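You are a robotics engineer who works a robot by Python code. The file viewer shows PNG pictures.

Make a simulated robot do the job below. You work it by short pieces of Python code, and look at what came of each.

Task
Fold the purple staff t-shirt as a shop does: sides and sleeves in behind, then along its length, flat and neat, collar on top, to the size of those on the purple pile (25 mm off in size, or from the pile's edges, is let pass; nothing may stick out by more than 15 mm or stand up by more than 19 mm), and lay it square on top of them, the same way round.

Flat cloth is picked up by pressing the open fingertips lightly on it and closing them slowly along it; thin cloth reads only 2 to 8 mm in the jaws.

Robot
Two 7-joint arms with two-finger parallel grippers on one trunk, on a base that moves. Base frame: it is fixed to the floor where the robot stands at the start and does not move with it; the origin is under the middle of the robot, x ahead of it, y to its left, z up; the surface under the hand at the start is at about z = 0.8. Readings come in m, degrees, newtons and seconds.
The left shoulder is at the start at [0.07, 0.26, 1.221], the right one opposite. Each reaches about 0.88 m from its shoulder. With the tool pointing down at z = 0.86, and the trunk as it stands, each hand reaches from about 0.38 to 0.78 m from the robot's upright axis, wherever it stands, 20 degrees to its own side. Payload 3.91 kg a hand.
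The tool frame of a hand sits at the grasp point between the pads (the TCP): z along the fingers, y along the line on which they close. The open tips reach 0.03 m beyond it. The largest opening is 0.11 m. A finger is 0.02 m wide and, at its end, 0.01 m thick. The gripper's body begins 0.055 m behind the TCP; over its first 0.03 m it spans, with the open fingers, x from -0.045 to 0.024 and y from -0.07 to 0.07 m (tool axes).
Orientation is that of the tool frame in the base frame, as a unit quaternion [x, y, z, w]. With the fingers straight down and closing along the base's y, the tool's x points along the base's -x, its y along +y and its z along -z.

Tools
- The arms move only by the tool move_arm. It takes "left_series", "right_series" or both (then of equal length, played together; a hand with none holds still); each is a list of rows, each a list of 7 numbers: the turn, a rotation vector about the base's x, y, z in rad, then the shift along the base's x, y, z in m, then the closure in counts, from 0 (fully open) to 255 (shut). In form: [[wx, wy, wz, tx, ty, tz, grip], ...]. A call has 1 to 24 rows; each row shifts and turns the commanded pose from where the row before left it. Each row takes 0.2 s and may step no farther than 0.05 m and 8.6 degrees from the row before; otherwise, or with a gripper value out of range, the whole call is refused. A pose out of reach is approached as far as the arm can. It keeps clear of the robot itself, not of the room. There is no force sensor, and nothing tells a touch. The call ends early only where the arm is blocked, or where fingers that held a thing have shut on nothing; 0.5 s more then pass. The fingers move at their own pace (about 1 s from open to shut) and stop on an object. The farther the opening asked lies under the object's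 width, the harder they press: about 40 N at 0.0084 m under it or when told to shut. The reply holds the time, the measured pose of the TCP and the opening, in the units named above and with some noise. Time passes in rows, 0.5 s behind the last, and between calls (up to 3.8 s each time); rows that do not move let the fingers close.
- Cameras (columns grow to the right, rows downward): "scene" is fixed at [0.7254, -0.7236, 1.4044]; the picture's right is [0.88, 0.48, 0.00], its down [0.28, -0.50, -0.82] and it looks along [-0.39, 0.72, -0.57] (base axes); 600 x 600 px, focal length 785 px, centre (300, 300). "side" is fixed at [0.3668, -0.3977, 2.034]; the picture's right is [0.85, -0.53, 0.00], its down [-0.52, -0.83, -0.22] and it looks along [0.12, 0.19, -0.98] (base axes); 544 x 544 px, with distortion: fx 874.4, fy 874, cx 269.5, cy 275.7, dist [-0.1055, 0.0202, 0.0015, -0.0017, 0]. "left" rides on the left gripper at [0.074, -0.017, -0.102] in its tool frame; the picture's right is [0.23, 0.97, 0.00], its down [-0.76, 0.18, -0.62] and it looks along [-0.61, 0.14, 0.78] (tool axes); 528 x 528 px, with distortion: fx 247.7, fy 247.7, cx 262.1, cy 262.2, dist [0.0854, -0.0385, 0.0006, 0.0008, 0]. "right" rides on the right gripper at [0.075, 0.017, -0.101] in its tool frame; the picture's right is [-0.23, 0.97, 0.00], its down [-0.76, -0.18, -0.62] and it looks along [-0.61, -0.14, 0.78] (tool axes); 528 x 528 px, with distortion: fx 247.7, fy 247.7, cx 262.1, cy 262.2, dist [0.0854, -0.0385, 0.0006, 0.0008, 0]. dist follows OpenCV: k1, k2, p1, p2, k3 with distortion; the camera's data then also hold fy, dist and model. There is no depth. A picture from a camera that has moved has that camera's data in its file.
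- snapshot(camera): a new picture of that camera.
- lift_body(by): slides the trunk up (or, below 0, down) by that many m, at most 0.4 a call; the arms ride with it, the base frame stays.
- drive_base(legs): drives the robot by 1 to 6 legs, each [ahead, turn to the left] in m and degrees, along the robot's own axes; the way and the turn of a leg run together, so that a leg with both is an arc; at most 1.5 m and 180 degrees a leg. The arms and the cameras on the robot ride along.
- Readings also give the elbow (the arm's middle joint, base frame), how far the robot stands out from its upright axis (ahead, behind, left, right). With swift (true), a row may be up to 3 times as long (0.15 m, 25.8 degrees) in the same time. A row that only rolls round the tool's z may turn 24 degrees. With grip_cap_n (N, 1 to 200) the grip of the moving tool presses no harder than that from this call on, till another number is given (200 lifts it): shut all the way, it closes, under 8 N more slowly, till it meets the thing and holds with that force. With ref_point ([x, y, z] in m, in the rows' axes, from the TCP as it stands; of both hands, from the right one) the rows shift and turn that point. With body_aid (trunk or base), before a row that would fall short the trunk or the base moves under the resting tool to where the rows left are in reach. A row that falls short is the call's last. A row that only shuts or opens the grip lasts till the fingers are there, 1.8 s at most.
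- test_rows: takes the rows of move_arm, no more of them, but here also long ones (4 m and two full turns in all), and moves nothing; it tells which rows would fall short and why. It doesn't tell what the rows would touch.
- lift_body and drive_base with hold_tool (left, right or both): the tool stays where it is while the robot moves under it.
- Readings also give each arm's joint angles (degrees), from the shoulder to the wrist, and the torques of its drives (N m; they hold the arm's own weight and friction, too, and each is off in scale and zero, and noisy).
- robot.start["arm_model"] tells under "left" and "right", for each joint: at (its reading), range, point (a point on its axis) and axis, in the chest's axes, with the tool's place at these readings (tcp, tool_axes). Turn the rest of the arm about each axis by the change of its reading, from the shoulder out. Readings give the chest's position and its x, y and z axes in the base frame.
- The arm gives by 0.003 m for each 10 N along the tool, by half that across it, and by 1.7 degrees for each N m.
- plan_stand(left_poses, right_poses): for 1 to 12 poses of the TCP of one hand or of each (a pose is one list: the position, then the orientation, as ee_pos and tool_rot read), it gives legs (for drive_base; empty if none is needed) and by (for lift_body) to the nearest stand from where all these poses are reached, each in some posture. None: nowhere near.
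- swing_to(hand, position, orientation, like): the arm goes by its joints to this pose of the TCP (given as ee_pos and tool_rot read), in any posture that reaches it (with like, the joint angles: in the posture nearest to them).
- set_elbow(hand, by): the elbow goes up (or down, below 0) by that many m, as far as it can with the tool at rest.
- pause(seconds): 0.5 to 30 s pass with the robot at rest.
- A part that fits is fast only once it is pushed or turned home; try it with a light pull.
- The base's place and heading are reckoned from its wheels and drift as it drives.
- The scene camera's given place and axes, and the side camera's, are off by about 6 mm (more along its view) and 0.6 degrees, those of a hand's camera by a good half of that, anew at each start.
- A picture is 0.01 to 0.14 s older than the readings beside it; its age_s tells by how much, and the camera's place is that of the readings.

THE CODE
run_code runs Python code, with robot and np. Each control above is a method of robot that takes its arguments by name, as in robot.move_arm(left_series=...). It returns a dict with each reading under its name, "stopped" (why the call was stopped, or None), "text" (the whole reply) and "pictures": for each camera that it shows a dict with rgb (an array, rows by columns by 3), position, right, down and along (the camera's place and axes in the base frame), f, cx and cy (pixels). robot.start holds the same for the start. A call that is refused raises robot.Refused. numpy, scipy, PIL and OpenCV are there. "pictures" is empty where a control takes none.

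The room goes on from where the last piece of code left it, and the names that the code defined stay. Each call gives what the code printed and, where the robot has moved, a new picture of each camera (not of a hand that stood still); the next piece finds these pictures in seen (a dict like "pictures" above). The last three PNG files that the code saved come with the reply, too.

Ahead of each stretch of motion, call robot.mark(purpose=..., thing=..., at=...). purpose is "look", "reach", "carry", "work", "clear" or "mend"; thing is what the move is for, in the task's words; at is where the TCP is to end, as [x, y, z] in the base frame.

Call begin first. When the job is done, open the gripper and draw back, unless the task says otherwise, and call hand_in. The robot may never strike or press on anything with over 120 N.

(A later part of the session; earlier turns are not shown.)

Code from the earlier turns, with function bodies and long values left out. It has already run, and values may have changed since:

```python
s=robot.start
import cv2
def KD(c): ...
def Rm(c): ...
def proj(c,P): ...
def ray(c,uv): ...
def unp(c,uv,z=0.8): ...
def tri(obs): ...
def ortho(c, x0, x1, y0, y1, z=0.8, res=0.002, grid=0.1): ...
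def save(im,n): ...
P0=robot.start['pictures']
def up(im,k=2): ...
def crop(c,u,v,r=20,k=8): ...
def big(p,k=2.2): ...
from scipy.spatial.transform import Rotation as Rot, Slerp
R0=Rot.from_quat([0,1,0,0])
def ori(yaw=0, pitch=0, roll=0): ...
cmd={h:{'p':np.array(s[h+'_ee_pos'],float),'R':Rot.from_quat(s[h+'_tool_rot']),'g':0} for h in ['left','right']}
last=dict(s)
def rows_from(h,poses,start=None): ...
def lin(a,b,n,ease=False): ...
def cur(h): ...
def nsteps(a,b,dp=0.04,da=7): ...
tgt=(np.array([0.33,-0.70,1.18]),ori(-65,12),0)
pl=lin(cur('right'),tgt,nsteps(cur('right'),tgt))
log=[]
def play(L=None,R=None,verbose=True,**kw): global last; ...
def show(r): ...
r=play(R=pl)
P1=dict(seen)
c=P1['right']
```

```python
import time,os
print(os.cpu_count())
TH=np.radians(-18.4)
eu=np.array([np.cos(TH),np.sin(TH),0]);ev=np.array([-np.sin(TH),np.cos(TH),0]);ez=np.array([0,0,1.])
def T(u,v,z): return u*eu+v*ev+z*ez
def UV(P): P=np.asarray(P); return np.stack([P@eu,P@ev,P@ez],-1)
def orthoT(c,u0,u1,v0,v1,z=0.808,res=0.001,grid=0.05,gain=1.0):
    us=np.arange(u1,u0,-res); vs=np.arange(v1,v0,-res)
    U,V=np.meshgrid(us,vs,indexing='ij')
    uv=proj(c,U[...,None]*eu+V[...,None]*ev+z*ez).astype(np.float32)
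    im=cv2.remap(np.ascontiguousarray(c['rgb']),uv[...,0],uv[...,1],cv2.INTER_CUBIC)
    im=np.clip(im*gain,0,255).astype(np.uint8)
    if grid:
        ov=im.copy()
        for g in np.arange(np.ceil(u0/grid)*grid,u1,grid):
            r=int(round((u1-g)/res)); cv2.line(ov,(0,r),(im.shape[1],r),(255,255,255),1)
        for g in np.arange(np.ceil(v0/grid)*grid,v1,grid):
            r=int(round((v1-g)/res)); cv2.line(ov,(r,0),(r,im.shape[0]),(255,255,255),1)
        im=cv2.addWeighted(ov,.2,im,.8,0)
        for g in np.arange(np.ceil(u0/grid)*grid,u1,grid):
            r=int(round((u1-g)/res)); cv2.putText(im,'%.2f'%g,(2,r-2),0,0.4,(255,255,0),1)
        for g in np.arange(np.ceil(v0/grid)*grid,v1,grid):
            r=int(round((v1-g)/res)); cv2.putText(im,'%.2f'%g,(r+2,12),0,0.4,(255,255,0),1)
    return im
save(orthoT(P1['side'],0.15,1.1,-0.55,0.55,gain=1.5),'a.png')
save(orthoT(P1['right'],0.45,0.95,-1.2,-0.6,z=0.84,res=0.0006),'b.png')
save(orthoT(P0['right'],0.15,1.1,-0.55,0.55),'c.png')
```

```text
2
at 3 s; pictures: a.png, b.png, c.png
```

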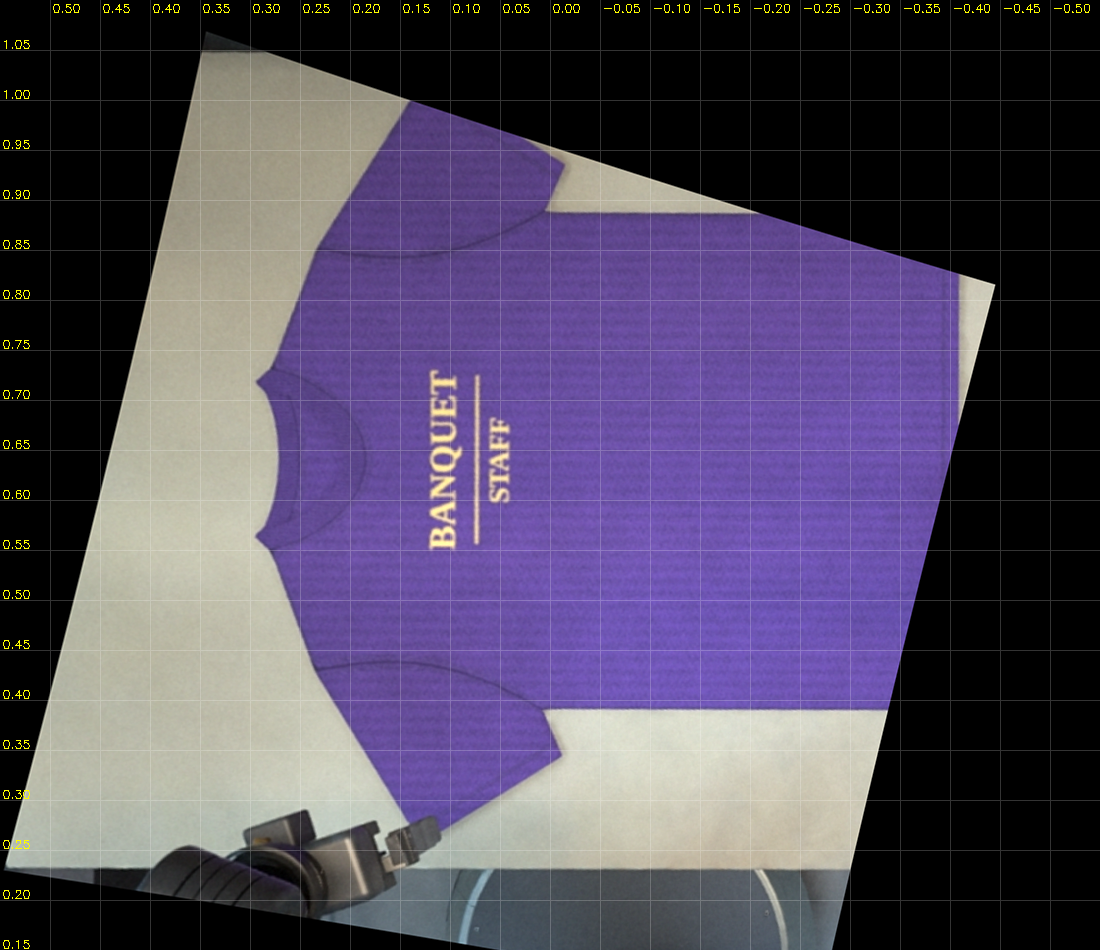

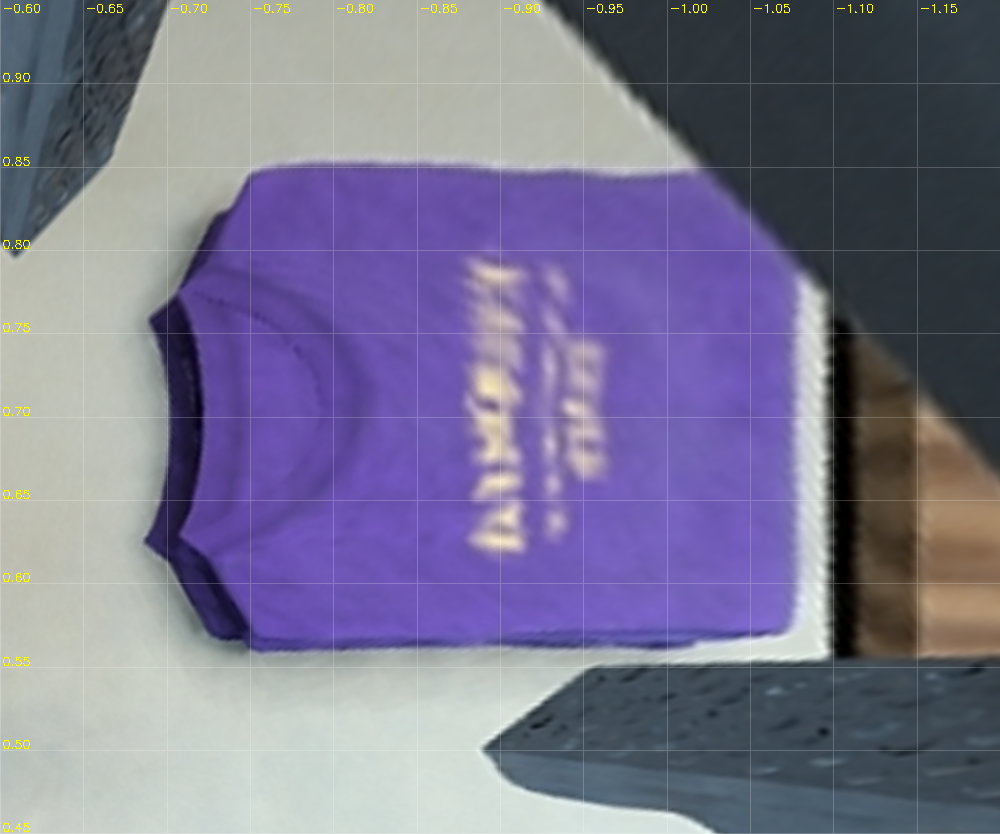

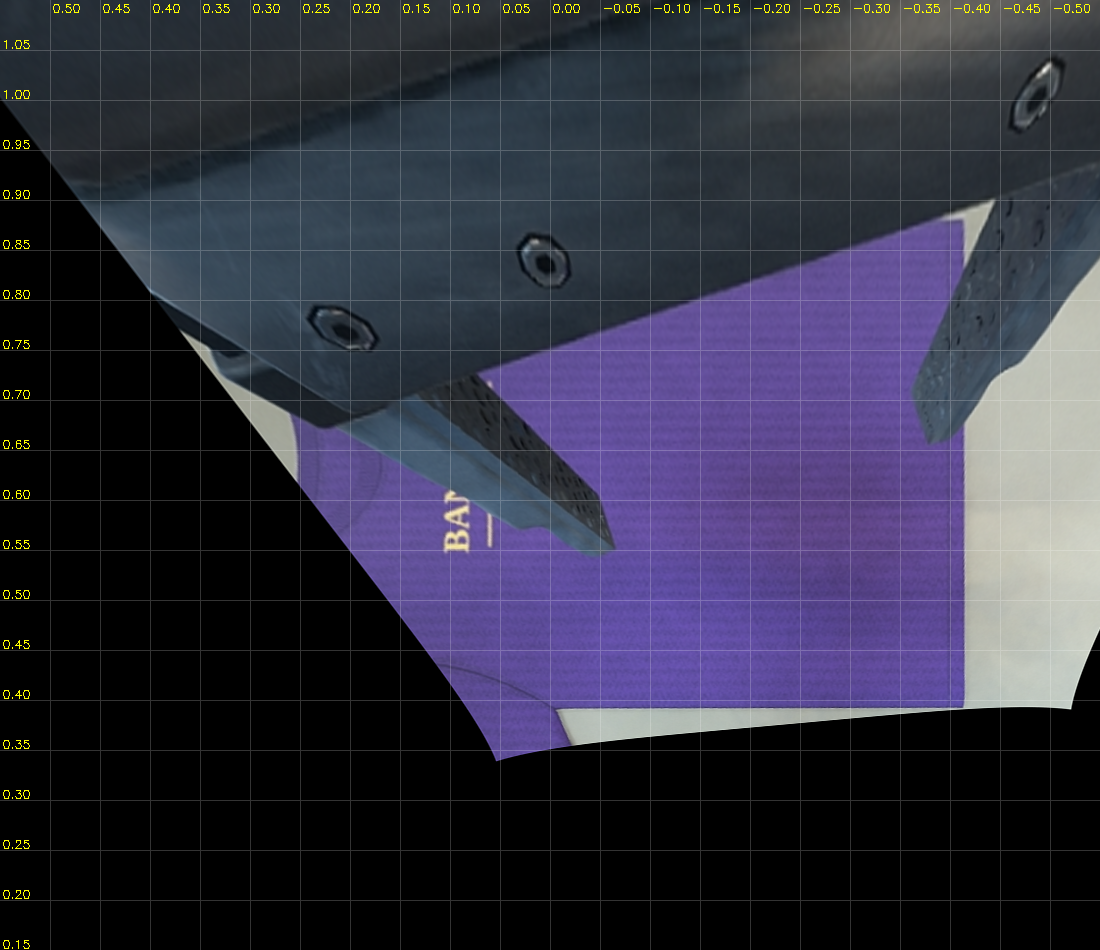

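```python
from scipy.optimize import least_squares
AM=s['arm_model']
def fk(h,q,allp=False):
    m=AM[h]; Rr=np.eye(3); t=np.zeros(3); pts=[];axs=[]
    for i in range(7):
        a=np.array(m['axis'][i]);a/=np.linalg.norm(a);p=np.array(m['point'][i])
        pts.append(Rr@p+t);axs.append(Rr@a)
        an=np.radians(q[i]-m['at'][i]);Kx=np.array([[0,-a[2],a[1]],[a[2],0,-a[0]],[-a[1],a[0],0]])
        Ri=np.eye(3)+np.sin(an)*Kx+(1-np.cos(an))*Kx@Kx
        t=Rr@(p-Ri@p)+t; Rr=Rr@Ri
    P=Rr@np.array(m['tcp'])+t; Rt=Rr@np.array(m['tool_axes']).T
    return (P,Rt,np.array(pts),np.array(axs)) if allp else (P,Rt)
P,Rt,pts,axs=fk('right',last['right_joint angles'],True); print(P+last['chest position'],Rot.from_matrix(Rt).as_quat())
for h in AM:
    p=np.array(AM[h]['point']); print(h,np.linalg.norm(np.diff(p,axis=0),axis=1).round(3),np.linalg.norm(p[3]-p[1]),np.linalg.norm(p[5]-p[3]))
def ik(h,p,R,q0,base=(0,0,0),cz=1.2207,w=0.02):
    Rb=Rot.from_euler('z',base[2],degrees=True).as_matrix()
    pc=Rb.T@(np.array(p)-[base[0],base[1],cz]); Rc=Rb.T@R.as_matrix()
    rg=np.array(AM[h]['range']); lo=rg[:,0]+3;hi=rg[:,1]-3
    q=np.clip(np.array(q0,float),lo,hi);mid=(lo+hi)/2;hw=(hi-lo)/2
    for it in range(80):
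        P,Rt,pts,axs=fk(h,q,True)
        e=np.r_[pc-P,0.3*Rot.from_matrix(Rc@Rt.T).as_rotvec()]
        J=np.vstack([np.cross(axs,P-pts).T,0.3*axs.T])
        free=np.ones(7)
        for _ in range(3):
            Jf=J*free; Jp=Jf.T@np.linalg.inv(Jf@Jf.T+1e-4*np.eye(6))
            dq=Jp@e
            if it<25: dq=dq+free*((np.eye(7)-Jp@Jf)@(-w*((q-mid)/hw)**5))
            bad=((q<=lo+1e-6)&(dq<0))|((q>=hi-1e-6)&(dq>0))
            if not bad.any(): break
            free[bad]=0
        dq=np.degrees(dq); dq*=min(1,15/max(1e-9,np.abs(dq).max()))
        q=np.clip(q+dq,lo,hi)
        if it>=25 and np.linalg.norm(e)<2e-4: break
    return q,np.linalg.norm(e),Rb@pts[3]+[base[0],base[1],cz]
for h in AM:
    print(h,fk(h,np.zeros(7),True))
c=P1['scene']
for x in [0.08,0.1,0.12,0.14,0.16,0.18]:
    v=ray(c,[(55,157),(228,65),(128,340),(75,200),(25,150)]);p=c['position']
    print(x,(p+v*((x-p[0])/v[:,0])[:,None]).round(3).tolist())
save(up(np.clip(c['rgb'][:420,:320]*1.8,0,255).astype(np.uint8),2.5),'a.png')
import shutil;print(shutil.which('gcc'),shutil.which('cc'))
```

```text
[ 0.32986078 -0.7005001   1.1807851 ] [ 0.5351202   0.83825519 -0.05688321  0.08797106]
left [0.072 0.114 0.267 0.234 0.078 0.055] 0.37972407087252186 0.27562309409771885
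right [0.072 0.114 0.267 0.234 0.078 0.055] 0.3797282449331364 0.29046600489558155
left (array([ 0.06999733,  0.25987413, -0.87807579]), array([[-1.00000339e+00,  1.68960671e-04,  5.36107948e-05],
       [ 1.65303885e-04,  1.00000573e+00, -3.45346936e-04],
       [-4.79478574e-05, -3.42258384e-04, -1.00000430e+00]]), array([[ 6.98000000e-02,  1.88000000e-01,  0.00000000e+00],
       [ 6.98110695e-02,  2.60399995e-01, -2.38146395e-05],
       [ 6.98780962e-02,  2.60317610e-01, -1.13598146e-01],
       [ 1.00915336e-01,  2.60228855e-01, -3.78472591e-01],
       [ 6.99412460e-02,  2.60107646e-01, -6.10559043e-01],
       [ 6.99572197e-02,  2.60049209e-01, -6.88074953e-01],
       [ 6.99792130e-02,  2.59971775e-01, -7.43075349e-01]]), array([[ 0.00000000e+00, -9.99999980e-01,  1.99999996e-04],
       [ 9.99999996e-01, -5.28657178e-05,  7.86216824e-05],
       [-6.69859730e-05,  2.82947596e-04,  9.99999958e-01],
       [-1.14948090e-04, -9.99999947e-01,  3.05870904e-04],
       [ 9.99999985e-01, -1.64003316e-04,  5.93763826e-05],
       [-2.51930367e-04, -9.99999906e-01,  3.54151933e-04],
       [-5.36105611e-05,  3.45345430e-04,  9.99999939e-01]]))
right (array([ 0.07001203, -0.26005939, -0.87796642]), array([[-1.00000030e+00,  9.53286260e-05,  2.10321335e-04],
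       [ 9.54305759e-05,  9.99999982e-01, -2.76189289e-04],
       [-2.10367696e-04, -2.76089158e-04, -1.00000028e+00]]), array([[ 6.98000000e-02, -1.87600000e-01,  1.00000000e-04],
       [ 6.98061773e-02, -2.59900000e-01,  1.01385888e-04],
       [ 6.98496723e-02, -2.59936183e-01, -1.13420800e-01],
       [ 1.00924942e-01, -2.60060128e-01, -3.78349512e-01],
       [ 6.99822706e-02, -2.60021191e-01, -6.10424025e-01],
       [ 7.00288280e-02, -2.60004264e-01, -6.87966320e-01],
       [ 6.99916326e-02, -2.60049105e-01, -7.42966380e-01]]), array([[ 0.00000000e+00, -9.99999980e-01,  1.99999996e-04],
       [-9.99999980e-01,  1.45608398e-05, -1.99208452e-04],
       [ 1.85084056e-04, -2.59888554e-04, -9.99999949e-01],
       [-7.61180713e-05, -9.99999977e-01,  2.02286502e-04],
       [-9.99999973e-01,  9.21641635e-05, -2.13897414e-04],
       [-1.00885867e-04, -9.99999954e-01,  2.87708293e-04],
       [ 2.10321264e-04, -2.76189195e-04, -9.99999940e-01]]))
0.08 [[0.08, -0.129, 1.021], [0.08, 0.234, 1.021], [0.08, -0.06, 0.708], [0.08, -0.111, 0.957], [0.08, -0.17, 1.046]]
0.1 [[0.1, -0.148, 1.033], [0.1, 0.204, 1.033], [0.1, -0.081, 0.729], [0.1, -0.13, 0.971], [0.1, -0.187, 1.057]]
0.12 [[0.12, -0.166, 1.045], [0.12, 0.174, 1.045], [0.12, -0.101, 0.751], [0.12, -0.149, 0.985], [0.12, -0.204, 1.068]]
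0.14 [[0.14, -0.185, 1.057], [0.14, 0.145, 1.057], [0.14, -0.122, 0.772], [0.14, -0.168, 0.999], [0.14, -0.221, 1.079]]
0.16 [[0.16, -0.203, 1.069], [0.16, 0.115, 1.069], [0.16, -0.142, 0.794], [0.16, -0.187, 1.013], [0.16, -0.238, 1.09]]
0.18 [[0.18, -0.222, 1.08], [0.18, 0.085, 1.081], [0.18, -0.163, 0.816], [0.18, -0.206, 1.027], [0.18, -0.256, 1.101]]
None None
at 3 s; pictures: a.png
```

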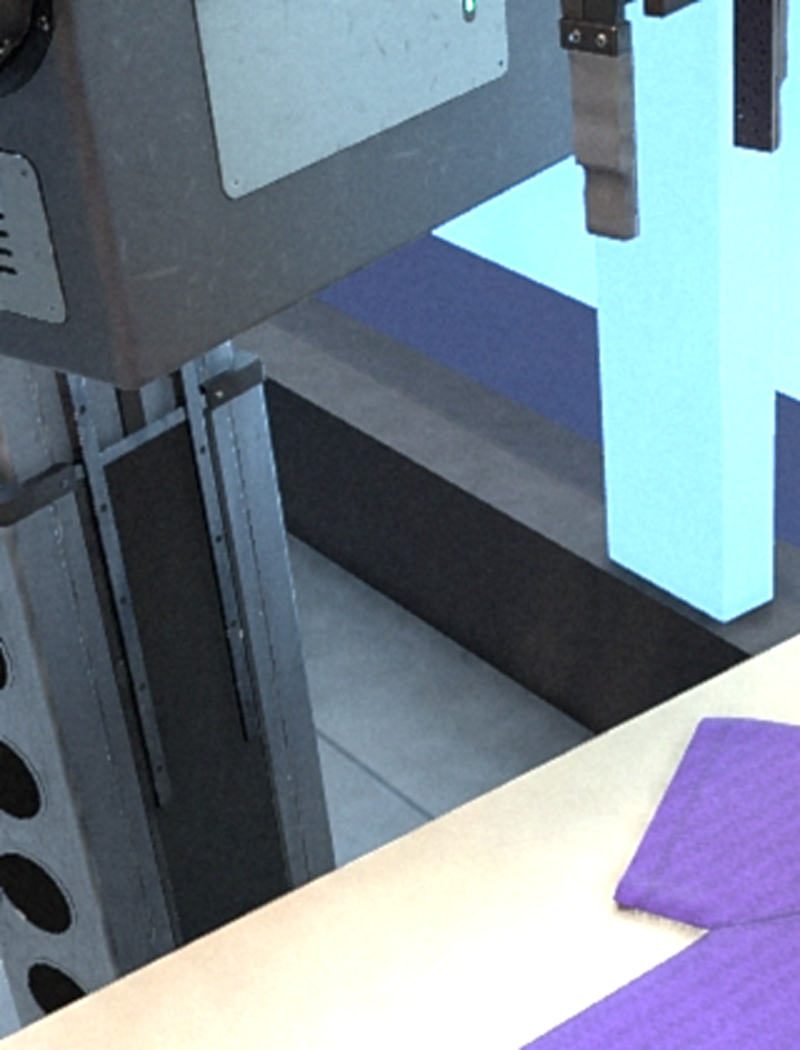

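```python
def oT(yaw=0,lean_u=0,lean_v=0):
    # yaw relative to table u axis; lean_u>0: fingers point toward +u ; lean_v>0: fingers point toward +v
    return Rot.from_rotvec(-ev*np.radians(lean_u))*Rot.from_rotvec(eu*np.radians(lean_v))*Rot.from_euler('z',yaw+np.degrees(TH),degrees=True)*R0
def track(h,way,q0,base=(0,0,0),cz=1.2207,pr=True):
    q=np.array(q0,float);worst=0
    for a,b in zip(way[:-1],way[1:]):
        w=0
        for p in lin(a,b,nsteps(a,b,0.06,12)):
            q,e,el=ik(h,p[0],p[1],q,base,cz);w=max(w,e)
        if pr: print('  ',h,UV(b[0]).round(3),'err %.4f'%w,q.round(0),'elbow',UV(el).round(2))
        worst=max(worst,w)
    return q,worst
for base in [(0,0,0),(0,0,-18.4)]:
  for h,v,yaws in [('left',0.238,[90,-90]),('right',-0.397,[90,-90])]:
    for y in yaws:
        print(base,h,y)
        Rb=Rot.from_euler('z',base[2],degrees=True)
        way=[(Rb.apply(cmd[h]['p']),Rb*cmd[h]['R'],0),(T(0.45,v,1.0),oT(y/3),0),(T(0.495,v,0.84),oT(y),0),(T(0.58,v,1.10),oT(y),0),(T(0.33,v,0.84),oT(y,35),0),(T(0.59,v,0.84),oT(y),0),(T(0.35,v,1.10),oT(y),0),(T(0.57,v,0.84),oT(y,-35),0)]
        track(h,way,last[h+'_joint angles'],base)
```

```text
(0, 0, 0) left 90
   left [0.45  0.238 1.   ] err 0.0000 [ 115.    8. -121.  102.  -58.   19. -165.] elbow [0.31 0.4  1.37]
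   left [0.495 0.238 0.84 ] err 0.0000 [  91.    4. -118.   79.  -62.    6. -122.] elbow [0.34 0.39 1.21]
   left [0.58  0.238 1.1  ] err 0.0000 [ 118.   -9. -129.   56.  -69.   47. -134.] elbow [0.33 0.29 1.38]
   left [0.33  0.238 0.84 ] err 0.0001 [  89.   -3. -139.  135.  -76.  -65.  -53.] elbow [0.35 0.35 1.19]
   left [0.59  0.238 0.84 ] err 0.0000 [  86.  -12. -126.   36.  -64.   25. -143.] elbow [0.36 0.28 1.18]
   left [0.35  0.238 1.1  ] err 0.0000 [ 125.   18. -105.  125.  -68.   25.  -91.] elbow [0.25 0.45 1.43]
   left [0.57  0.238 0.84 ] err 0.0965 [  87.  -20. -144.   35.  -74.   55. -144.] elbow [0.36 0.24 1.15]
(0, 0, 0) left -90
   left [0.45  0.238 1.   ] err 0.1689 [ 140.  -20. -144.  123.  -20.    7. -169.] elbow [0.26 0.21 1.47]
   left [0.495 0.238 0.84 ] err 0.3242 [  98.  -20. -144.  141.  -81.  -64. -169.] elbow [0.36 0.24 1.25]
   left [0.58  0.238 1.1  ] err 0.3896 [ 120.  -20. -144.  141.  -81.  -58. -169.] elbow [0.33 0.23 1.37]
   left [0.33  0.238 0.84 ] err 0.3464 [  98.  -20. -144.  141.  -81.  -57. -169.] elbow [0.36 0.24 1.24]
   left [0.59  0.238 0.84 ] err 0.3810 [ 106.  -20. -144.  141.  -81.  -59. -169.] elbow [0.36 0.24 1.26]
   left [0.35  0.238 1.1  ] err 0.3490 [ 124.  -20. -104.  141.  -81.   -6. -169.] elbow [0.31 0.21 1.41]
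   left [0.57  0.238 0.84 ] err 0.4811 [  95.  -20. -144.  141.  -81.  -54. -169.] elbow [0.36 0.24 1.22]
(0, 0, 0) right 90
   right [ 0.45  -0.397  1.   ] err 0.0000 [ -5. 119. -16. 131. -55.   9. 119.] elbow [ 0.3  -0.53  1.39]
   right [ 0.495 -0.397  0.84 ] err 0.0000 [-54. 115.   5. 113. -38.  -3.  53.] elbow [ 0.4  -0.5   1.29]
   right [ 0.58  -0.397  1.1  ] err 0.0000 [-21. 131.   3. 102. -59.  32.  48.] elbow [ 0.35 -0.46  1.44]
   right [ 0.33  -0.397  0.84 ] err 0.0169 [  39.   89. -144.  141.   70.  -38.  -33.] elbow [ 0.26 -0.59  1.19]
   right [ 0.59  -0.397  0.84 ] err 0.0000 [ 64.  71. -77.  87. -78.  -8.  33.] elbow [ 0.39 -0.51  1.16]
   right [ 0.35  -0.397  1.1  ] err 0.1198 [ 160.   64. -144.  141.  -81.   32.   83.] elbow [ 0.33 -0.51  1.38]
   right [ 0.57  -0.397  0.84 ] err 0.0900 [  87.   41. -144.   49.  -81.   49.   15.] elbow [ 0.5  -0.35  1.18]
(0, 0, 0) right -90
   right [ 0.45  -0.397  1.   ] err 0.0260 [ 15. 101. -16. 125. -81.  10. 169.] elbow [ 0.28 -0.57  1.29]
   right [ 0.495 -0.397  0.84 ] err 0.1471 [ 157.  134. -144.  100.  -81.  -33.  169.] elbow [ 0.17 -0.52  0.98]
   right [ 0.58  -0.397  1.1  ] err 0.1703 [ 122.   55. -144.   48.  -81.   42.  169.] elbow [ 0.44 -0.45  1.32]
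   right [ 0.33  -0.397  0.84 ] err 0.1951 [ 110.  144. -144.  141.  -27.  -43.  164.] elbow [-0.03 -0.53  1.1 ]
   right [ 0.59  -0.397  0.84 ] err 0.1630 [ 167.  136. -144.   96.  -81.  -38.  169.] elbow [ 0.2  -0.5   0.96]
   right [ 0.35  -0.397  1.1  ] err 0.2348 [ 35. 132. -46. 109. -81.  47. 169.] elbow [ 0.13 -0.54  1.43]
   right [ 0.57  -0.397  0.84 ] err 0.2045 [-63. 127.  12.  65. -81.  55. 169.] elbow [ 0.45 -0.44  1.3 ]
(0, 0, -18.4) left 90
   left [0.45  0.238 1.   ] err 0.0000 [ 116.   34. -119.  123.  -67.   10. -154.] elbow [0.37 0.45 1.35]
   left [0.495 0.238 0.84 ] err 0.0000 [  90.   31. -116.  102.  -64.   -5. -110.] elbow [0.41 0.43 1.21]
   left [0.58  0.238 1.1  ] err 0.0000 [ 122.   23. -122.   87.  -74.   30. -120.] elbow [0.38 0.38 1.4 ]
   left [0.33  0.238 0.84 ] err 0.0309 [  57.   49. -118.  141.    1.  -88. -164.] elbow [0.29 0.53 1.06]
   left [0.59  0.238 0.84 ] err 0.1001 [  93.   21. -123.   77.  -59.    9. -122.] elbow [0.43 0.37 1.22]
   left [0.35  0.238 1.1  ] err 0.0070 [ 152.   24. -144.  141.  -38.   23.  -80.] elbow [0.26 0.4  1.52]
   left [0.57  0.238 0.84 ] err 0.0456 [  85.   -1. -144.   35.  -81.   63. -154.] elbow [0.45 0.26 1.19]
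(0, 0, -18.4) left -90
   left [0.45  0.238 1.   ] err 0.1306 [ 131.    1. -144.  141.  -40.   -9. -169.] elbow [0.37 0.25 1.45]
   left [0.495 0.238 0.84 ] err 0.2689 [  90.  -20. -144.  141.  -81.  -64. -169.] elbow [0.42 0.11 1.22]
   left [0.58  0.238 1.1  ] err 0.3601 [ 111.  -20. -144.  141.  -81.  -59. -169.] elbow [0.4  0.11 1.32]
   left [0.33  0.238 0.84 ] err 0.3176 [  94.  -20. -144.  141.  -81.  -40. -169.] elbow [0.42 0.11 1.22]
   left [0.59  0.238 0.84 ] err 0.3618 [  99.  -18. -144.  141.  -81.  -56. -169.] elbow [0.43 0.13 1.22]
   left [0.35  0.238 1.1  ] err 0.3341 [  95.  -20. -144.  141.  -81.  -38. -169.] elbow [0.42 0.11 1.23]
   left [0.57  0.238 0.84 ] err 0.4390 [  87.  -16. -144.  141.  -81.  -64. -169.] elbow [0.43 0.14 1.18]
(0, 0, -18.4) right 90
   right [ 0.45  -0.397  1.   ] err 0.0000 [-45. 137.  25. 118. -50.  14. 121.] elbow [ 0.29 -0.51  1.4 ]
   right [ 0.495 -0.397  0.84 ] err 0.0366 [-63. 144.  14. 107. -26.   6.  59.] elbow [ 0.36 -0.48  1.34]
   right [ 0.58  -0.397  1.1  ] err 0.0058 [-56. 144.  50.  80. -77.  30.  38.] elbow [ 0.35 -0.46  1.39]
   right [ 0.33  -0.397  0.84 ] err 0.0318 [-63.  97.   2. 140.   9. -51.  -1.] elbow [ 0.17 -0.63  1.24]
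   right [ 0.59  -0.397  0.84 ] err 0.0816 [-63. 144.  18.  96. -27.  14.  56.] elbow [ 0.36 -0.47  1.34]
   right [ 0.35  -0.397  1.1  ] err 0.0309 [-18. 130.  23. 137. -61.  25.  68.] elbow [ 0.17 -0.54  1.45]
   right [ 0.57  -0.397  0.84 ] err 0.1582 [-63. 144.  21.  92. -45.  38.  51.] elbow [ 0.36 -0.47  1.34]
(0, 0, -18.4) right -90
   right [ 0.45  -0.397  1.   ] err 0.0256 [-63. 123.  59. 112. -77.  12. 169.] elbow [ 0.28 -0.56  1.31]
   right [ 0.495 -0.397  0.84 ] err 0.2502 [-63.  90.  42. 114. -50.  -7. 169.] elbow [ 0.14 -0.63  1.23]
   right [ 0.58  -0.397  1.1  ] err 0.2324 [-63. 144.  43.  48. -81.  47. 169.] elbow [ 0.36 -0.47  1.35]
   right [ 0.33  -0.397  0.84 ] err 0.2155 [-23.  23.  34. 137. -81. -49. 169.] elbow [-0.04 -0.43  0.9 ]
   right [ 0.59  -0.397  0.84 ] err 0.0989 [ 77.  16. -92.   5. -81.   5. 169.] elbow [ 0.43 -0.33  1.14]
   right [ 0.35  -0.397  1.1  ] err 0.3409 [  89.   23. -144.    5.  -81.   64.  169.] elbow [ 0.42 -0.39  1.19]
   right [ 0.57  -0.397  0.84 ] err 0.2938 [  78.   16. -144.   20.  -81.   55.  169.] elbow [ 0.43 -0.35  1.12]
at 3 s; pictures: none, as the robot has not moved
```

```python
def ik(h,p,R,q0,base=(0,0,0),cz=1.2207,w=0.003):
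    Rb=Rot.from_euler('z',base[2],degrees=True).as_matrix()
    pc=Rb.T@(np.array(p)-[base[0],base[1],cz]); Rc=Rb.T@R.as_matrix()
    rg=np.radians(AM[h]['range']); lo=rg[:,0]+.05;hi=rg[:,1]-.05
    x0=np.clip(np.radians(q0),lo+1e-6,hi-1e-6);mid=(lo+hi)/2;hw=(hi-lo)/2
    def f(x):
        P,Rt=fk(h,np.degrees(x))
        return np.r_[P-pc,0.3*Rot.from_matrix(Rt@Rc.T).as_rotvec(),w*(x-x0),w*0.5*((x-mid)/hw)**5]
    def jac(x):
        P,Rt,pts,axs=fk(h,np.degrees(x),True)
        return np.vstack([np.cross(axs,P-pts).T,0.3*axs.T,w*np.eye(7),np.diag(w*2.5*((x-mid)/hw)**4/hw)])
    o=least_squares(f,x0,jac,bounds=(lo,hi),max_nfev=60)
    q=np.degrees(o.x); pts=fk(h,q,True)[2]
    return q,np.linalg.norm(o.fun[:6]),Rb@pts[3]+[base[0],base[1],cz]
def B(u,v,hd): 
    p=T(u,v,0); return (p[0],p[1],hd+np.degrees(TH))
for base,cz,uc in [(B(0,0,18.4),1.22,0.35),(B(0,0,0),1.22,0.35),(B(0.06,0,0),1.22,0.42),(B(0.06,0,0),1.30,0.42)]:
  print(base,cz,uc)
  for h,v,y in [('left',0.238,270),('right',-0.397,90)]:
        Rb=Rot.from_euler('z',base[2],degrees=True)
        way=[(Rb.apply(cmd[h]['p'])+[base[0],base[1],cz-1.22],Rb*cmd[h]['R'],0),(T(0.48,v,1.0),oT(y/2),0),(T(0.495,v,0.84),oT(y),0),(T(uc+0.25,v,1.10),oT(y),0),(T(uc+0.03,v,0.84),oT(y,25),0),(T(uc+0.29,v,0.84),oT(y),0),(T(uc+0.04,v,1.10),oT(y),0),(T(uc+0.26,v,0.84),oT(y,-25),0)]
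        track(h,way,last[h+'_joint angles'],base,cz)
```

```text
(np.float64(0.0), np.float64(0.0), np.float64(-3.552713678800501e-15)) 1.22 0.35
   left [0.48  0.238 1.   ] err 0.0000 [ 112.    6. -118.   94.  -63.   20.  -67.] elbow [0.32 0.4  1.35]
   left [0.495 0.238 0.84 ] err 0.0000 [  89.    5. -115.   79.  -65.    4.   57.] elbow [0.34 0.39 1.2 ]
   left [0.6   0.238 1.1  ] err 0.0002 [ 117.  -14. -138.   46.  -66.   55.   43.] elbow [0.34 0.27 1.36]
   left [0.38  0.238 0.84 ] err 0.0001 [  91.   12. -125.  124.  -59.  -43.   87.] elbow [0.32 0.44 1.21]
   left [0.64  0.238 0.84 ] err 0.0218 [  84.  -19. -144.   22.  -54.   42.   42.] elbow [0.36 0.24 1.16]
   left [0.39  0.238 1.1  ] err 0.0001 [ 126.   15. -111.  116.  -65.   27.   82.] elbow [0.25 0.43 1.43]
   left [0.61  0.238 0.84 ] err 0.0844 [  87.  -18. -144.   31.  -66.   53.   37.] elbow [0.36 0.25 1.18]
   right [ 0.48  -0.397  1.   ] err 0.0000 [-12. 120. -11. 125. -54.  11. 102.] elbow [ 0.32 -0.52  1.39]
   right [ 0.495 -0.397  0.84 ] err 0.0000 [-53. 117.   3. 113. -35.  -3.  54.] elbow [ 0.4  -0.49  1.3 ]
   right [ 0.6   -0.397  1.1  ] err 0.0000 [-25. 132.   4.  97. -58.  34.  47.] elbow [ 0.36 -0.45  1.44]
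   right [ 0.38  -0.397  0.84 ] err 0.0002 [ -3. 101. -71. 138.  10. -46.  14.] elbow [ 0.28 -0.58  1.26]
   right [ 0.64  -0.397  0.84 ] err 0.0001 [ 65.  63. -73.  71. -81.  -8.  23.] elbow [ 0.42 -0.48  1.15]
   right [ 0.39  -0.397  1.1  ] err 0.1006 [ 160.   65. -144.  141.  -81.   28.   83.] elbow [ 0.34 -0.52  1.38]
   right [ 0.61  -0.397  0.84 ] err 0.0820 [  91.   43. -143.   52.  -71.   43.   23.] elbow [ 0.5  -0.37  1.2 ]
(np.float64(0.0), np.float64(0.0), np.float64(-18.400000000000002)) 1.22 0.35
   left [0.48  0.238 1.   ] err 0.0000 [ 116.   31. -122.  116.  -65.   13.  -54.] elbow [0.38 0.43 1.36]
   left [0.495 0.238 0.84 ] err 0.0000 [  91.   31. -117.  102.  -64.   -5.   70.] elbow [0.41 0.43 1.21]
   left [0.6   0.238 1.1  ] err 0.0000 [ 122.   19. -126.   81.  -71.   34.   57.] elbow [0.39 0.36 1.4 ]
   left [0.38  0.238 0.84 ] err 0.0001 [  91.   22. -135.  139.  -69.  -55.  115.] elbow [0.43 0.38 1.2 ]
   left [0.64  0.238 0.84 ] err 0.0001 [  90.   15. -122.   58.  -62.   16.   47.] elbow [0.44 0.33 1.2 ]
   left [0.39  0.238 1.1  ] err 0.0000 [ 133.   36. -115.  135.  -67.   25.   96.] elbow [0.32 0.46 1.43]
   left [0.61  0.238 0.84 ] err 0.0224 [  86.    0. -144.   32.  -74.   55.   32.] elbow [0.45 0.24 1.17]
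   right [ 0.48  -0.397  1.   ] err 0.0000 [-48. 138.  28. 112. -51.  17. 104.] elbow [ 0.3  -0.5   1.39]
   right [ 0.495 -0.397  0.84 ] err 0.0352 [-63. 144.  14. 106. -26.   6.  60.] elbow [ 0.36 -0.48  1.33]
   right [ 0.6   -0.397  1.1  ] err 0.0079 [-59. 144.  56.  74. -81.  27.  34.] elbow [ 0.36 -0.46  1.37]
   right [ 0.38  -0.397  0.84 ] err 0.0158 [-63. 130.   0. 133.  -2. -41.  41.] elbow [ 0.3  -0.55  1.3 ]
   right [ 0.64  -0.397  0.84 ] err 0.1090 [-63. 144.  20.  92. -28.  16.  55.] elbow [ 0.36 -0.47  1.34]
   right [ 0.39  -0.397  1.1  ] err 0.0644 [-26. 130.  31. 129. -65.  25.  64.] elbow [ 0.21 -0.54  1.44]
   right [ 0.61  -0.397  0.84 ] err 0.1520 [-63. 144.  22.  90. -40.  33.  51.] elbow [ 0.36 -0.47  1.34]
(np.float64(0.05693256069866979), np.float64(-0.018938942216826148), np.float64(-18.400000000000002)) 1.22 0.42
   left [0.48  0.238 1.   ] err 0.0000 [ 118.   34. -121.  130.  -64.    9.  -43.] elbow [0.43 0.45 1.36]
   left [0.495 0.238 0.84 ] err 0.0000 [  92.   33. -119.  116.  -64.  -11.   80.] elbow [0.46 0.44 1.21]
   left [0.67  0.238 1.1  ] err 0.0000 [ 122.   18. -128.   78.  -70.   35.   56.] elbow [0.45 0.35 1.4 ]
   left [0.45  0.238 0.84 ] err 0.0001 [  90.   25. -132.  137.  -68.  -54.  110.] elbow [0.48 0.4  1.2 ]
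   left [0.71  0.238 0.84 ] err 0.0001 [  89.   13. -122.   54.  -62.   18.   45.] elbow [0.5  0.32 1.2 ]
   left [0.46  0.238 1.1  ] err 0.0000 [ 132.   36. -116.  133.  -68.   25.   94.] elbow [0.38 0.46 1.43]
   left [0.68  0.238 0.84 ] err 0.0295 [  86.    0. -144.   32.  -73.   55.   32.] elbow [0.51 0.24 1.17]
   right [ 0.48  -0.397  1.   ] err 0.0000 [-42. 134.  23. 124. -50.  12. 109.] elbow [ 0.33 -0.52  1.41]
   right [ 0.495 -0.397  0.84 ] err 0.0157 [-63. 144.  10. 115. -23.  -1.  62.] elbow [ 0.42 -0.48  1.33]
   right [ 0.67  -0.397  1.1  ] err 0.0140 [-60. 144.  57.  73. -81.  27.  33.] elbow [ 0.42 -0.46  1.37]
   right [ 0.45  -0.397  0.84 ] err 0.0160 [-63. 132.   0. 132.  -2. -40.  43.] elbow [ 0.37 -0.54  1.31]
   right [ 0.71  -0.397  0.84 ] err 0.1151 [-63. 144.  20.  91. -28.  17.  54.] elbow [ 0.42 -0.47  1.34]
   right [ 0.46  -0.397  1.1  ] err 0.0704 [-28. 130.  32. 127. -65.  25.  63.] elbow [ 0.27 -0.54  1.43]
   right [ 0.68  -0.397  0.84 ] err 0.1581 [-63. 144.  22.  89. -40.  33.  51.] elbow [ 0.42 -0.47  1.34]
(np.float64(0.05693256069866979), np.float64(-0.018938942216826148), np.float64(-18.400000000000002)) 1.3 0.42
   left [0.48  0.238 1.   ] err 0.0000 [ 106.   33. -123.  126.  -63.   -3.  -46.] elbow [0.45 0.44 1.37]
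   left [0.495 0.238 0.84 ] err 0.0000 [  78.   33. -115.  105.  -62.  -18.   71.] elbow [0.45 0.44 1.22]
   left [0.67  0.238 1.1  ] err 0.0000 [ 112.   21. -122.   79.  -70.   24.   57.] elbow [0.47 0.37 1.42]
   left [0.45  0.238 0.84 ] err 0.0000 [  73.   34. -123.  125.  -56.  -60.   82.] elbow [0.44 0.45 1.19]
   left [0.71  0.238 0.84 ] err 0.0002 [  78.    8. -122.   37.  -59.   18.   37.] elbow [0.5  0.29 1.21]
   left [0.46  0.238 1.1  ] err 0.0001 [ 119.   36. -116.  134.  -68.   11.   96.] elbow [0.42 0.46 1.45]
   left [0.68  0.238 0.84 ] err 0.0431 [  78.   -0. -144.   27.  -65.   52.   36.] elbow [0.49 0.24 1.2 ]
   right [ 0.48  -0.397  1.   ] err 0.0000 [-55. 135.  22. 121. -43.   2. 107.] elbow [ 0.37 -0.52  1.44]
   right [ 0.495 -0.397  0.84 ] err 0.0878 [-63. 144.   2. 115. -14.  -3.  59.] elbow [ 0.42 -0.48  1.41]
   right [ 0.67  -0.397  1.1  ] err 0.0556 [-63. 144.  47.  79. -66.  26.  40.] elbow [ 0.42 -0.46  1.43]
   right [ 0.45  -0.397  0.84 ] err 0.0840 [-63. 122.   0. 127.  -1. -32.  33.] elbow [ 0.32 -0.58  1.36]
   right [ 0.71  -0.397  0.84 ] err 0.1711 [-63. 144.  14.  95. -20.  11.  56.] elbow [ 0.42 -0.48  1.41]
   right [ 0.46  -0.397  1.1  ] err 0.1241 [-38. 130.  26. 129. -56.  13.  65.] elbow [ 0.31 -0.54  1.49]
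   right [ 0.68  -0.397  0.84 ] err 0.2058 [-63. 144.  16.  93. -30.  28.  55.] elbow [ 0.42 -0.47  1.41]
at 3 s; pictures: none, as the robot has not moved
```

```python
seed=[100,35,-115,105,-62,0,70]
for base,cz,uc in [(B(0,0,0),1.22,0.34),(B(0,0,0),1.14,0.34),(B(0.05,0,0),1.22,0.34)]:
  print(base,cz,uc)
  for h,v,y in [('left',0.238,270),('right',-0.397,90)]:
        way=[(T(0.495,v,0.95),oT(y),0),(T(0.495,v,0.84),oT(y),0),(T(uc+0.25,v,1.10),oT(y,15),0),(T(uc+0.01,v,0.84),oT(y,20),0),(T(uc+0.29,v,0.84),oT(y),0),(T(uc+0.04,v,1.10),oT(y),0),(T(uc+0.28,v,0.84),oT(y,-20),0)]
        track(h,way,seed,base,cz)
```

```text
(np.float64(0.0), np.float64(0.0), np.float64(-18.400000000000002)) 1.22 0.34
   left [0.495 0.238 0.84 ] err 0.0000 [  92.   30. -119.  103.  -62.   -4.   71.] elbow [0.41 0.43 1.22]
   left [0.59  0.238 1.1  ] err 0.0000 [ 123.   28. -118.   99.  -68.   12.   69.] elbow [0.37 0.42 1.4 ]
   left [0.35  0.238 0.84 ] err 0.0039 [  95.   17. -144.  141.  -57.  -53.  114.] elbow [0.44 0.35 1.23]
   left [0.63  0.238 0.84 ] err 0.0001 [  91.   16. -124.   63.  -60.   15.   51.] elbow [0.44 0.34 1.21]
   left [0.38  0.238 1.1  ] err 0.0000 [ 133.   37. -115.  137.  -66.   25.   98.] elbow [0.31 0.46 1.43]
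   left [0.62  0.238 0.84 ] err 0.0118 [  86.   -0. -144.   31.  -71.   53.   33.] elbow [0.45 0.24 1.17]
   right [ 0.495 -0.397  0.84 ] err 0.0000 [  93.   49. -121.   98.  -61.   -1.   47.] elbow [ 0.34 -0.53  1.22]
   right [ 0.59  -0.397  1.1  ] err 0.0000 [ 125.   46. -122.   93.  -72.   13.   46.] elbow [ 0.31 -0.51  1.37]
   right [ 0.35  -0.397  0.84 ] err 0.0000 [  85.   73. -122.  136.  -48.  -42.   48.] elbow [ 0.2  -0.61  1.19]
   right [ 0.63  -0.397  0.84 ] err 0.0001 [  88.   30. -119.   55.  -64.   15.   28.] elbow [ 0.41 -0.43  1.19]
   right [ 0.38  -0.397  1.1  ] err 0.0000 [ 145.   58. -132.  131.  -79.   25.   65.] elbow [ 0.21 -0.57  1.39]
   right [ 0.62  -0.397  0.84 ] err 0.0242 [  85.   13. -144.   28.  -73.   50.   16.] elbow [ 0.44 -0.33  1.16]
(np.float64(0.0), np.float64(0.0), np.float64(-18.400000000000002)) 1.14 0.34
   left [0.495 0.238 0.84 ] err 0.0000 [ 103.   31. -119.  109.  -65.    4.   76.] elbow [0.4  0.43 1.2 ]
   left [0.59  0.238 1.1  ] err 0.0000 [ 133.   25. -122.   94.  -69.   24.   66.] elbow [0.34 0.4  1.37]
   left [0.35  0.238 0.84 ] err 0.0459 [ 111.   19. -144.  141.  -48.  -34.  106.] elbow [0.42 0.37 1.25]
   left [0.63  0.238 0.84 ] err 0.0001 [ 102.   17. -127.   71.  -61.   21.   55.] elbow [0.43 0.35 1.2 ]
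   left [0.38  0.238 1.1  ] err 0.0000 [ 145.   36. -115.  131.  -68.   39.   93.] elbow [0.26 0.46 1.4 ]
   left [0.62  0.238 0.84 ] err 0.0060 [  94.    1. -144.   36.  -78.   57.   30.] elbow [0.45 0.25 1.14]
   right [ 0.495 -0.397  0.84 ] err 0.0000 [ 106.   50. -124.  104.  -67.    5.   51.] elbow [ 0.33 -0.53  1.2 ]
   right [ 0.59  -0.397  1.1  ] err 0.0000 [ 135.   40. -129.   88.  -73.   23.   43.] elbow [ 0.3  -0.49  1.34]
   right [ 0.35  -0.397  0.84 ] err 0.0151 [ 119.   71. -144.  141.  -55.  -30.   58.] elbow [ 0.2  -0.61  1.19]
   right [ 0.63  -0.397  0.84 ] err 0.0001 [ 100.   32. -126.   63.  -65.   21.   34.] elbow [ 0.4  -0.44  1.18]
   right [ 0.38  -0.397  1.1  ] err 0.0000 [ 159.   52. -137.  125.  -80.   37.   59.] elbow [ 0.18 -0.55  1.36]
   right [ 0.62  -0.397  0.84 ] err 0.0196 [  94.   15. -144.   34.  -81.   51.   13.] elbow [ 0.44 -0.34  1.14]
(np.float64(0.04744380058222483), np.float64(-0.015782451847355123), np.float64(-18.400000000000002)) 1.22 0.34
   left [0.495 0.238 0.84 ] err 0.0000 [  92.   32. -120.  114.  -63.  -10.   79.] elbow [0.45 0.44 1.22]
   left [0.59  0.238 1.1  ] err 0.0000 [ 126.   32. -118.  112.  -68.   11.   78.] elbow [0.4  0.44 1.41]
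   left [0.35  0.238 0.84 ] err 0.0381 [  89.   16. -144.  141.  -60.  -57.  118.] elbow [0.49 0.35 1.19]
   left [0.63  0.238 0.84 ] err 0.0000 [  92.   23. -121.   80.  -60.    7.   59.] elbow [0.48 0.38 1.22]
   left [0.38  0.238 1.1  ] err 0.0226 [ 153.   24. -144.  141.  -37.   25.  100.] elbow [0.3  0.4  1.52]
   left [0.62  0.238 0.84 ] err 0.0001 [  93.    9. -138.   59.  -62.   41.   50.] elbow [0.5  0.3  1.22]
   right [ 0.495 -0.397  0.84 ] err 0.0000 [  94.   54. -122.  109.  -62.   -7.   52.] elbow [ 0.36 -0.55  1.22]
   right [ 0.59  -0.397  1.1  ] err 0.0000 [ 129.   51. -122.  106.  -73.   10.   52.] elbow [ 0.33 -0.54  1.37]
   right [ 0.35  -0.397  0.84 ] err 0.0038 [  97.   76. -144.  141.  -36.  -48.   41.] elbow [ 0.23 -0.62  1.21]
   right [ 0.63  -0.397  0.84 ] err 0.0000 [  91.   39. -120.   74.  -62.    8.   37.] elbow [ 0.43 -0.48  1.21]
   right [ 0.38  -0.397  1.1  ] err 0.0008 [ 156.   61. -139.  141.  -77.   27.   70.] elbow [ 0.22 -0.58  1.39]
   right [ 0.62  -0.397  0.84 ] err 0.0001 [  91.   21. -142.   49.  -67.   43.   28.] elbow [ 0.48 -0.38  1.2 ]
at 3 s; pictures: none, as the robot has not moved
```

```python
def sync(r,hs=('left','right')):
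    global last
    last=r; log.append(r)
    for h in hs:
        cmd[h]={'p':np.array(r[h+'_ee_pos'],float),'R':Rot.from_quat(r[h+'_tool_rot']),'g':cmd[h]['g']}
tg={'right':(np.array([0.495,-0.397,0.97]),ori(90)),'left':(np.array([0.495,0.238,0.97]),ori(270))}
for h in ['right','left']:
    q,e,el=ik(h,tg[h][0],tg[h][1],[105,40,-120,105,-62,5,60]); print(h,q.round(),e)
    robot.mark(purpose='reach',thing='purple staff t-shirt, near fold line at the '+('hem' if h=='right' else 'shoulder'),at=tg[h][0].tolist())
    r=robot.swing_to(hand=h,position=tg[h][0].tolist(),orientation=tg[h][1].as_quat().tolist(),like=q.tolist())
    sync(r,[h]); show(r); print(r['stopped'])
    if r['stopped']: break
print(r['text'])
```

```text
right [ 113.   50. -125.  106.  -70.   10.   52.] 1.569558765989353e-05
t 6.9
left [0.3157, -0.0253, 1.1414] err [ 0.0002 -0.0004 -0.0001] ang 0.1 w 0.11 q [130.2, -2.5, -90.6, 120.4, -65.1, 32.6, -139.9] tq [15.12, 6.32, 5.66, -5.61, -0.1, -0.05, 0.04]
right [0.4953, -0.3978, 0.9698] err [0. 0. 0.] ang 0.0 w 0.11 q [114.1, 50.2, -125.9, 105.5, -69.6, 10.5, 52.2] tq [13.13, -5.11, 5.66, -2.12, -0.06, 0.06, 0.08]
None
left [ 110.   31. -119.  111.  -67.    9.   77.] 2.1138191027781297e-05
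t 11.3
left [0.4957, 0.238, 0.9696] err [0. 0. 0.] ang 0.0 w 0.11 q [108.1, 31.9, -116.0, 110.8, -69.8, 8.8, 77.1] tq [19.94, -1.56, 6.68, -2.62, -0.23, 0.13, 0.09]
right [0.4951, -0.3967, 0.97] err [-0.0002  0.0011  0.0002] ang 0.4 w 0.11 q [114.1, 50.0, -125.9, 105.8, -69.8, 10.0, 52.7] tq [12.76, -5.54, 5.23, -1.73, 0.06, -0.08, 0.08]
None
time_s: 11.3
left_ee_pos: [0.4957, 0.238, 0.9696]
left_tool_rot: [0.706, 0.708, 0.001, -0.002]
left_width: 0.11
left_joint angles: [108.1, 31.9, -116.0, 110.8, -69.8, 8.8, 77.1]
left_joint torques: [19.94, -1.56, 6.68, -2.62, -0.23, 0.13, 0.09]
left_elbow: [0.393, 0.437, 1.312]
right_ee_pos: [0.4951, -0.3967, 0.97]
right_tool_rot: [0.708, -0.706, 0.001, 0.001]
right_width: 0.11
right_joint angles: [114.1, 50.0, -125.9, 105.8, -69.8, 10.0, 52.7]
right_joint torques: [12.76, -5.54, 5.23, -1.73, 0.06, -0.08, 0.08]
right_elbow: [0.317, -0.534, 1.31]
trunk travel left (down, up): [-0.731, 0.209]
robot x, y, heading: [0.0002, 0.0029, -0.0]
stands out: [0.57, 0.28, 0.51, 0.62]
chest position: [0.0001, 0.0002, 1.2197]
chest axes: [[1.0, 0.0, -0.0001], [0.0, 1.0, -0.0001], [0.0001, 0.0001, 1.0]]
at 11 s; pictures: scene, right, left, side
```

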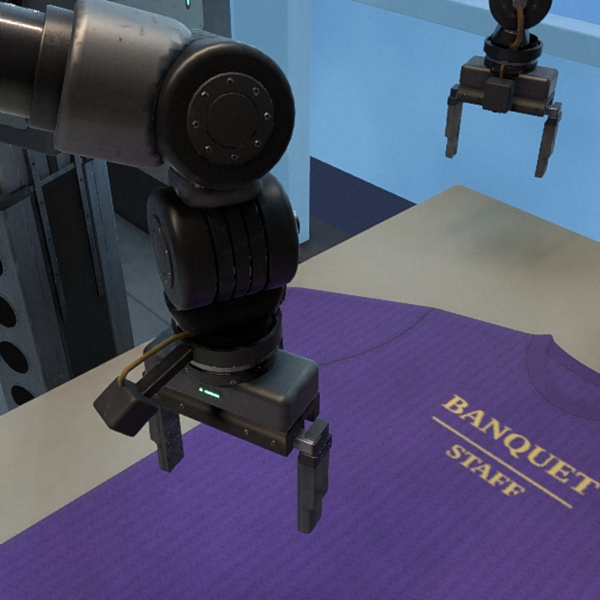

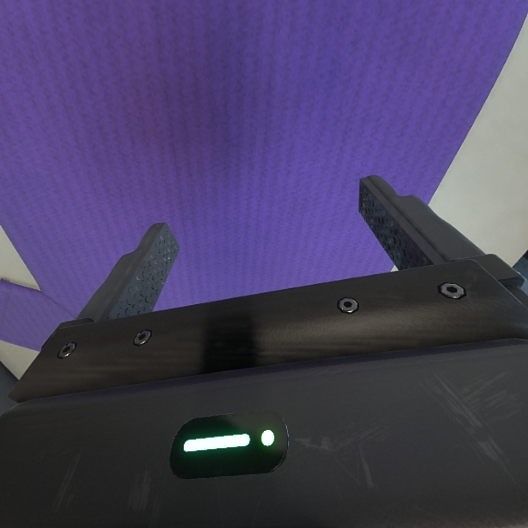

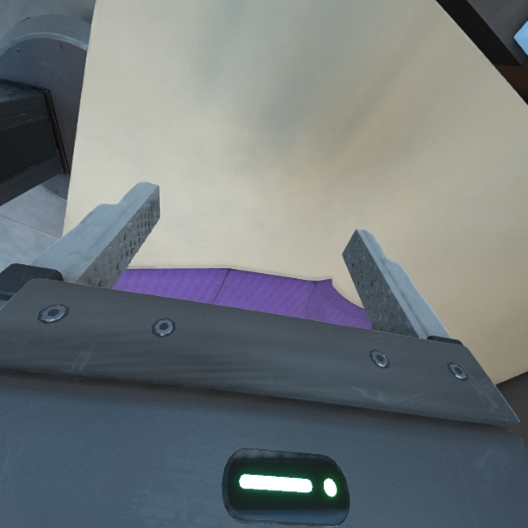

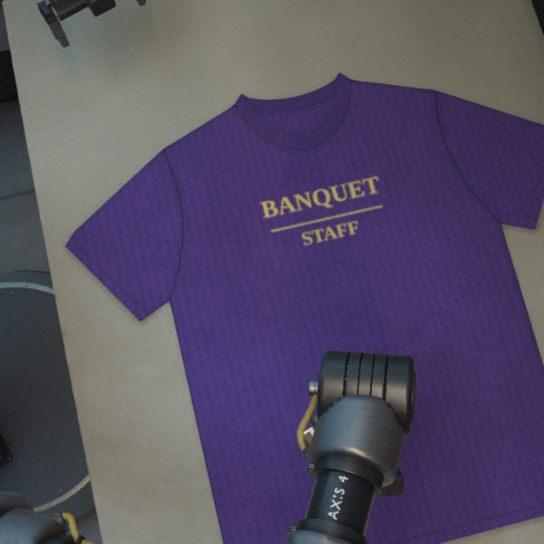

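```python
P2=dict(seen); S2=dict(last)
def tipcorners(h,rd,w=None):
    p=np.array(rd[h+'_ee_pos']);R=Rot.from_quat(rd[h+'_tool_rot']);w=rd[h+'_width'] if w is None else w
    return {(sx,sy,o):p+R.apply([0.01*sx,sy*(w/2+0.01*o),0.03]) for sx in(-1,1) for sy in(-1,1) for o in (0,1)}
def zoom(c,u,v,r=16,k=10,pts=(),gain=1.0):
    u=int(round(u));v=int(round(v))
    im=np.clip(crop(c,u,v,r,k)*gain,0,255).astype(np.uint8).copy()
    for p in pts:
        x=int(round((p[0]-u+r+0.5)*k));y=int(round((p[1]-v+r+0.5)*k));cv2.circle(im,(x,y),2,(255,0,0),-1)
    cv2.putText(im,'%d,%d'%(u-r,v-r),(2,12),0,0.45,(0,255,0),1)
    return im
tiles=[]
for cam,h,Pp,rd in [('left','left',P2,S2),('right','right',P2,S2),('scene','right',P2,S2),('scene','left',P2,S2),('scene','right',P0,s),('scene','left',P0,s)]:
    tc=tipcorners(h,rd)
    for sy in (-1,1):
        uv=proj(Pp[cam],np.array([v for k,v in tc.items() if k[1]==sy]))
        print(cam,h,sy,[(k,tuple(u.round(1))) for k,u in zip([k for k in tc if k[1]==sy],uv)] if cam!='scene' else uv.round(1).tolist())
        tiles.append(zoom(Pp[cam],*uv.mean(0),r=20,k=8,pts=uv,gain=1.5))
save(np.vstack([np.hstack(tiles[i:i+4]) for i in (0,4,8)]),'a.png')
```

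```text
left left -1 [((-1, -1, 0), (np.float64(168.9), np.float64(222.5))), ((-1, -1, 1), (np.float64(151.1), np.float64(218.9))), ((1, -1, 0), (np.float64(168.6), np.float64(190.8))), ((1, -1, 1), (np.float64(149.1), np.float64(186.5)))]
left left 1 [((-1, 1, 0), (np.float64(340.4), np.float64(255.9))), ((-1, 1, 1), (np.float64(354.7), np.float64(258.6))), ((1, 1, 0), (np.float64(354.5), np.float64(230.3))), ((1, 1, 1), (np.float64(369.8), np.float64(233.4)))]
right right -1 [((-1, -1, 0), (np.float64(184.0), np.float64(256.1))), ((-1, -1, 1), (np.float64(169.8), np.float64(258.8))), ((1, -1, 0), (np.float64(169.9), np.float64(230.5))), ((1, -1, 1), (np.float64(154.6), np.float64(233.7)))]
right right 1 [((-1, 1, 0), (np.float64(355.9), np.float64(222.0))), ((-1, 1, 1), (np.float64(373.8), np.float64(218.4))), ((1, 1, 0), (np.float64(356.1), np.float64(190.2))), ((1, 1, 1), (np.float64(375.8), np.float64(185.8)))]
scene right -1 [[310.9, 519.9], [323.0, 525.2], [297.8, 539.6], [310.1, 545.1]]
scene right 1 [[187.8, 466.5], [177.5, 462.0], [172.8, 483.4], [162.3, 478.7]]
scene left -1 [[453.2, 168.3], [446.1, 166.8], [458.1, 162.7], [451.1, 161.2]]
scene left 1 [[534.1, 186.2], [541.8, 187.9], [538.1, 180.0], [545.7, 181.7]]
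scene right -1 [[109.1, 358.0], [99.3, 366.3], [86.4, 349.1], [76.4, 357.2]]
scene right 1 [[201.6, 279.3], [208.8, 273.1], [180.6, 272.5], [188.0, 266.5]]
scene left -1 [[258.6, 105.5], [253.4, 108.8], [241.7, 102.0], [236.4, 105.2]]
scene left 1 [[310.0, 72.5], [314.3, 69.8], [294.2, 69.6], [298.5, 67.0]]
at 11 s; pictures: a.png
```

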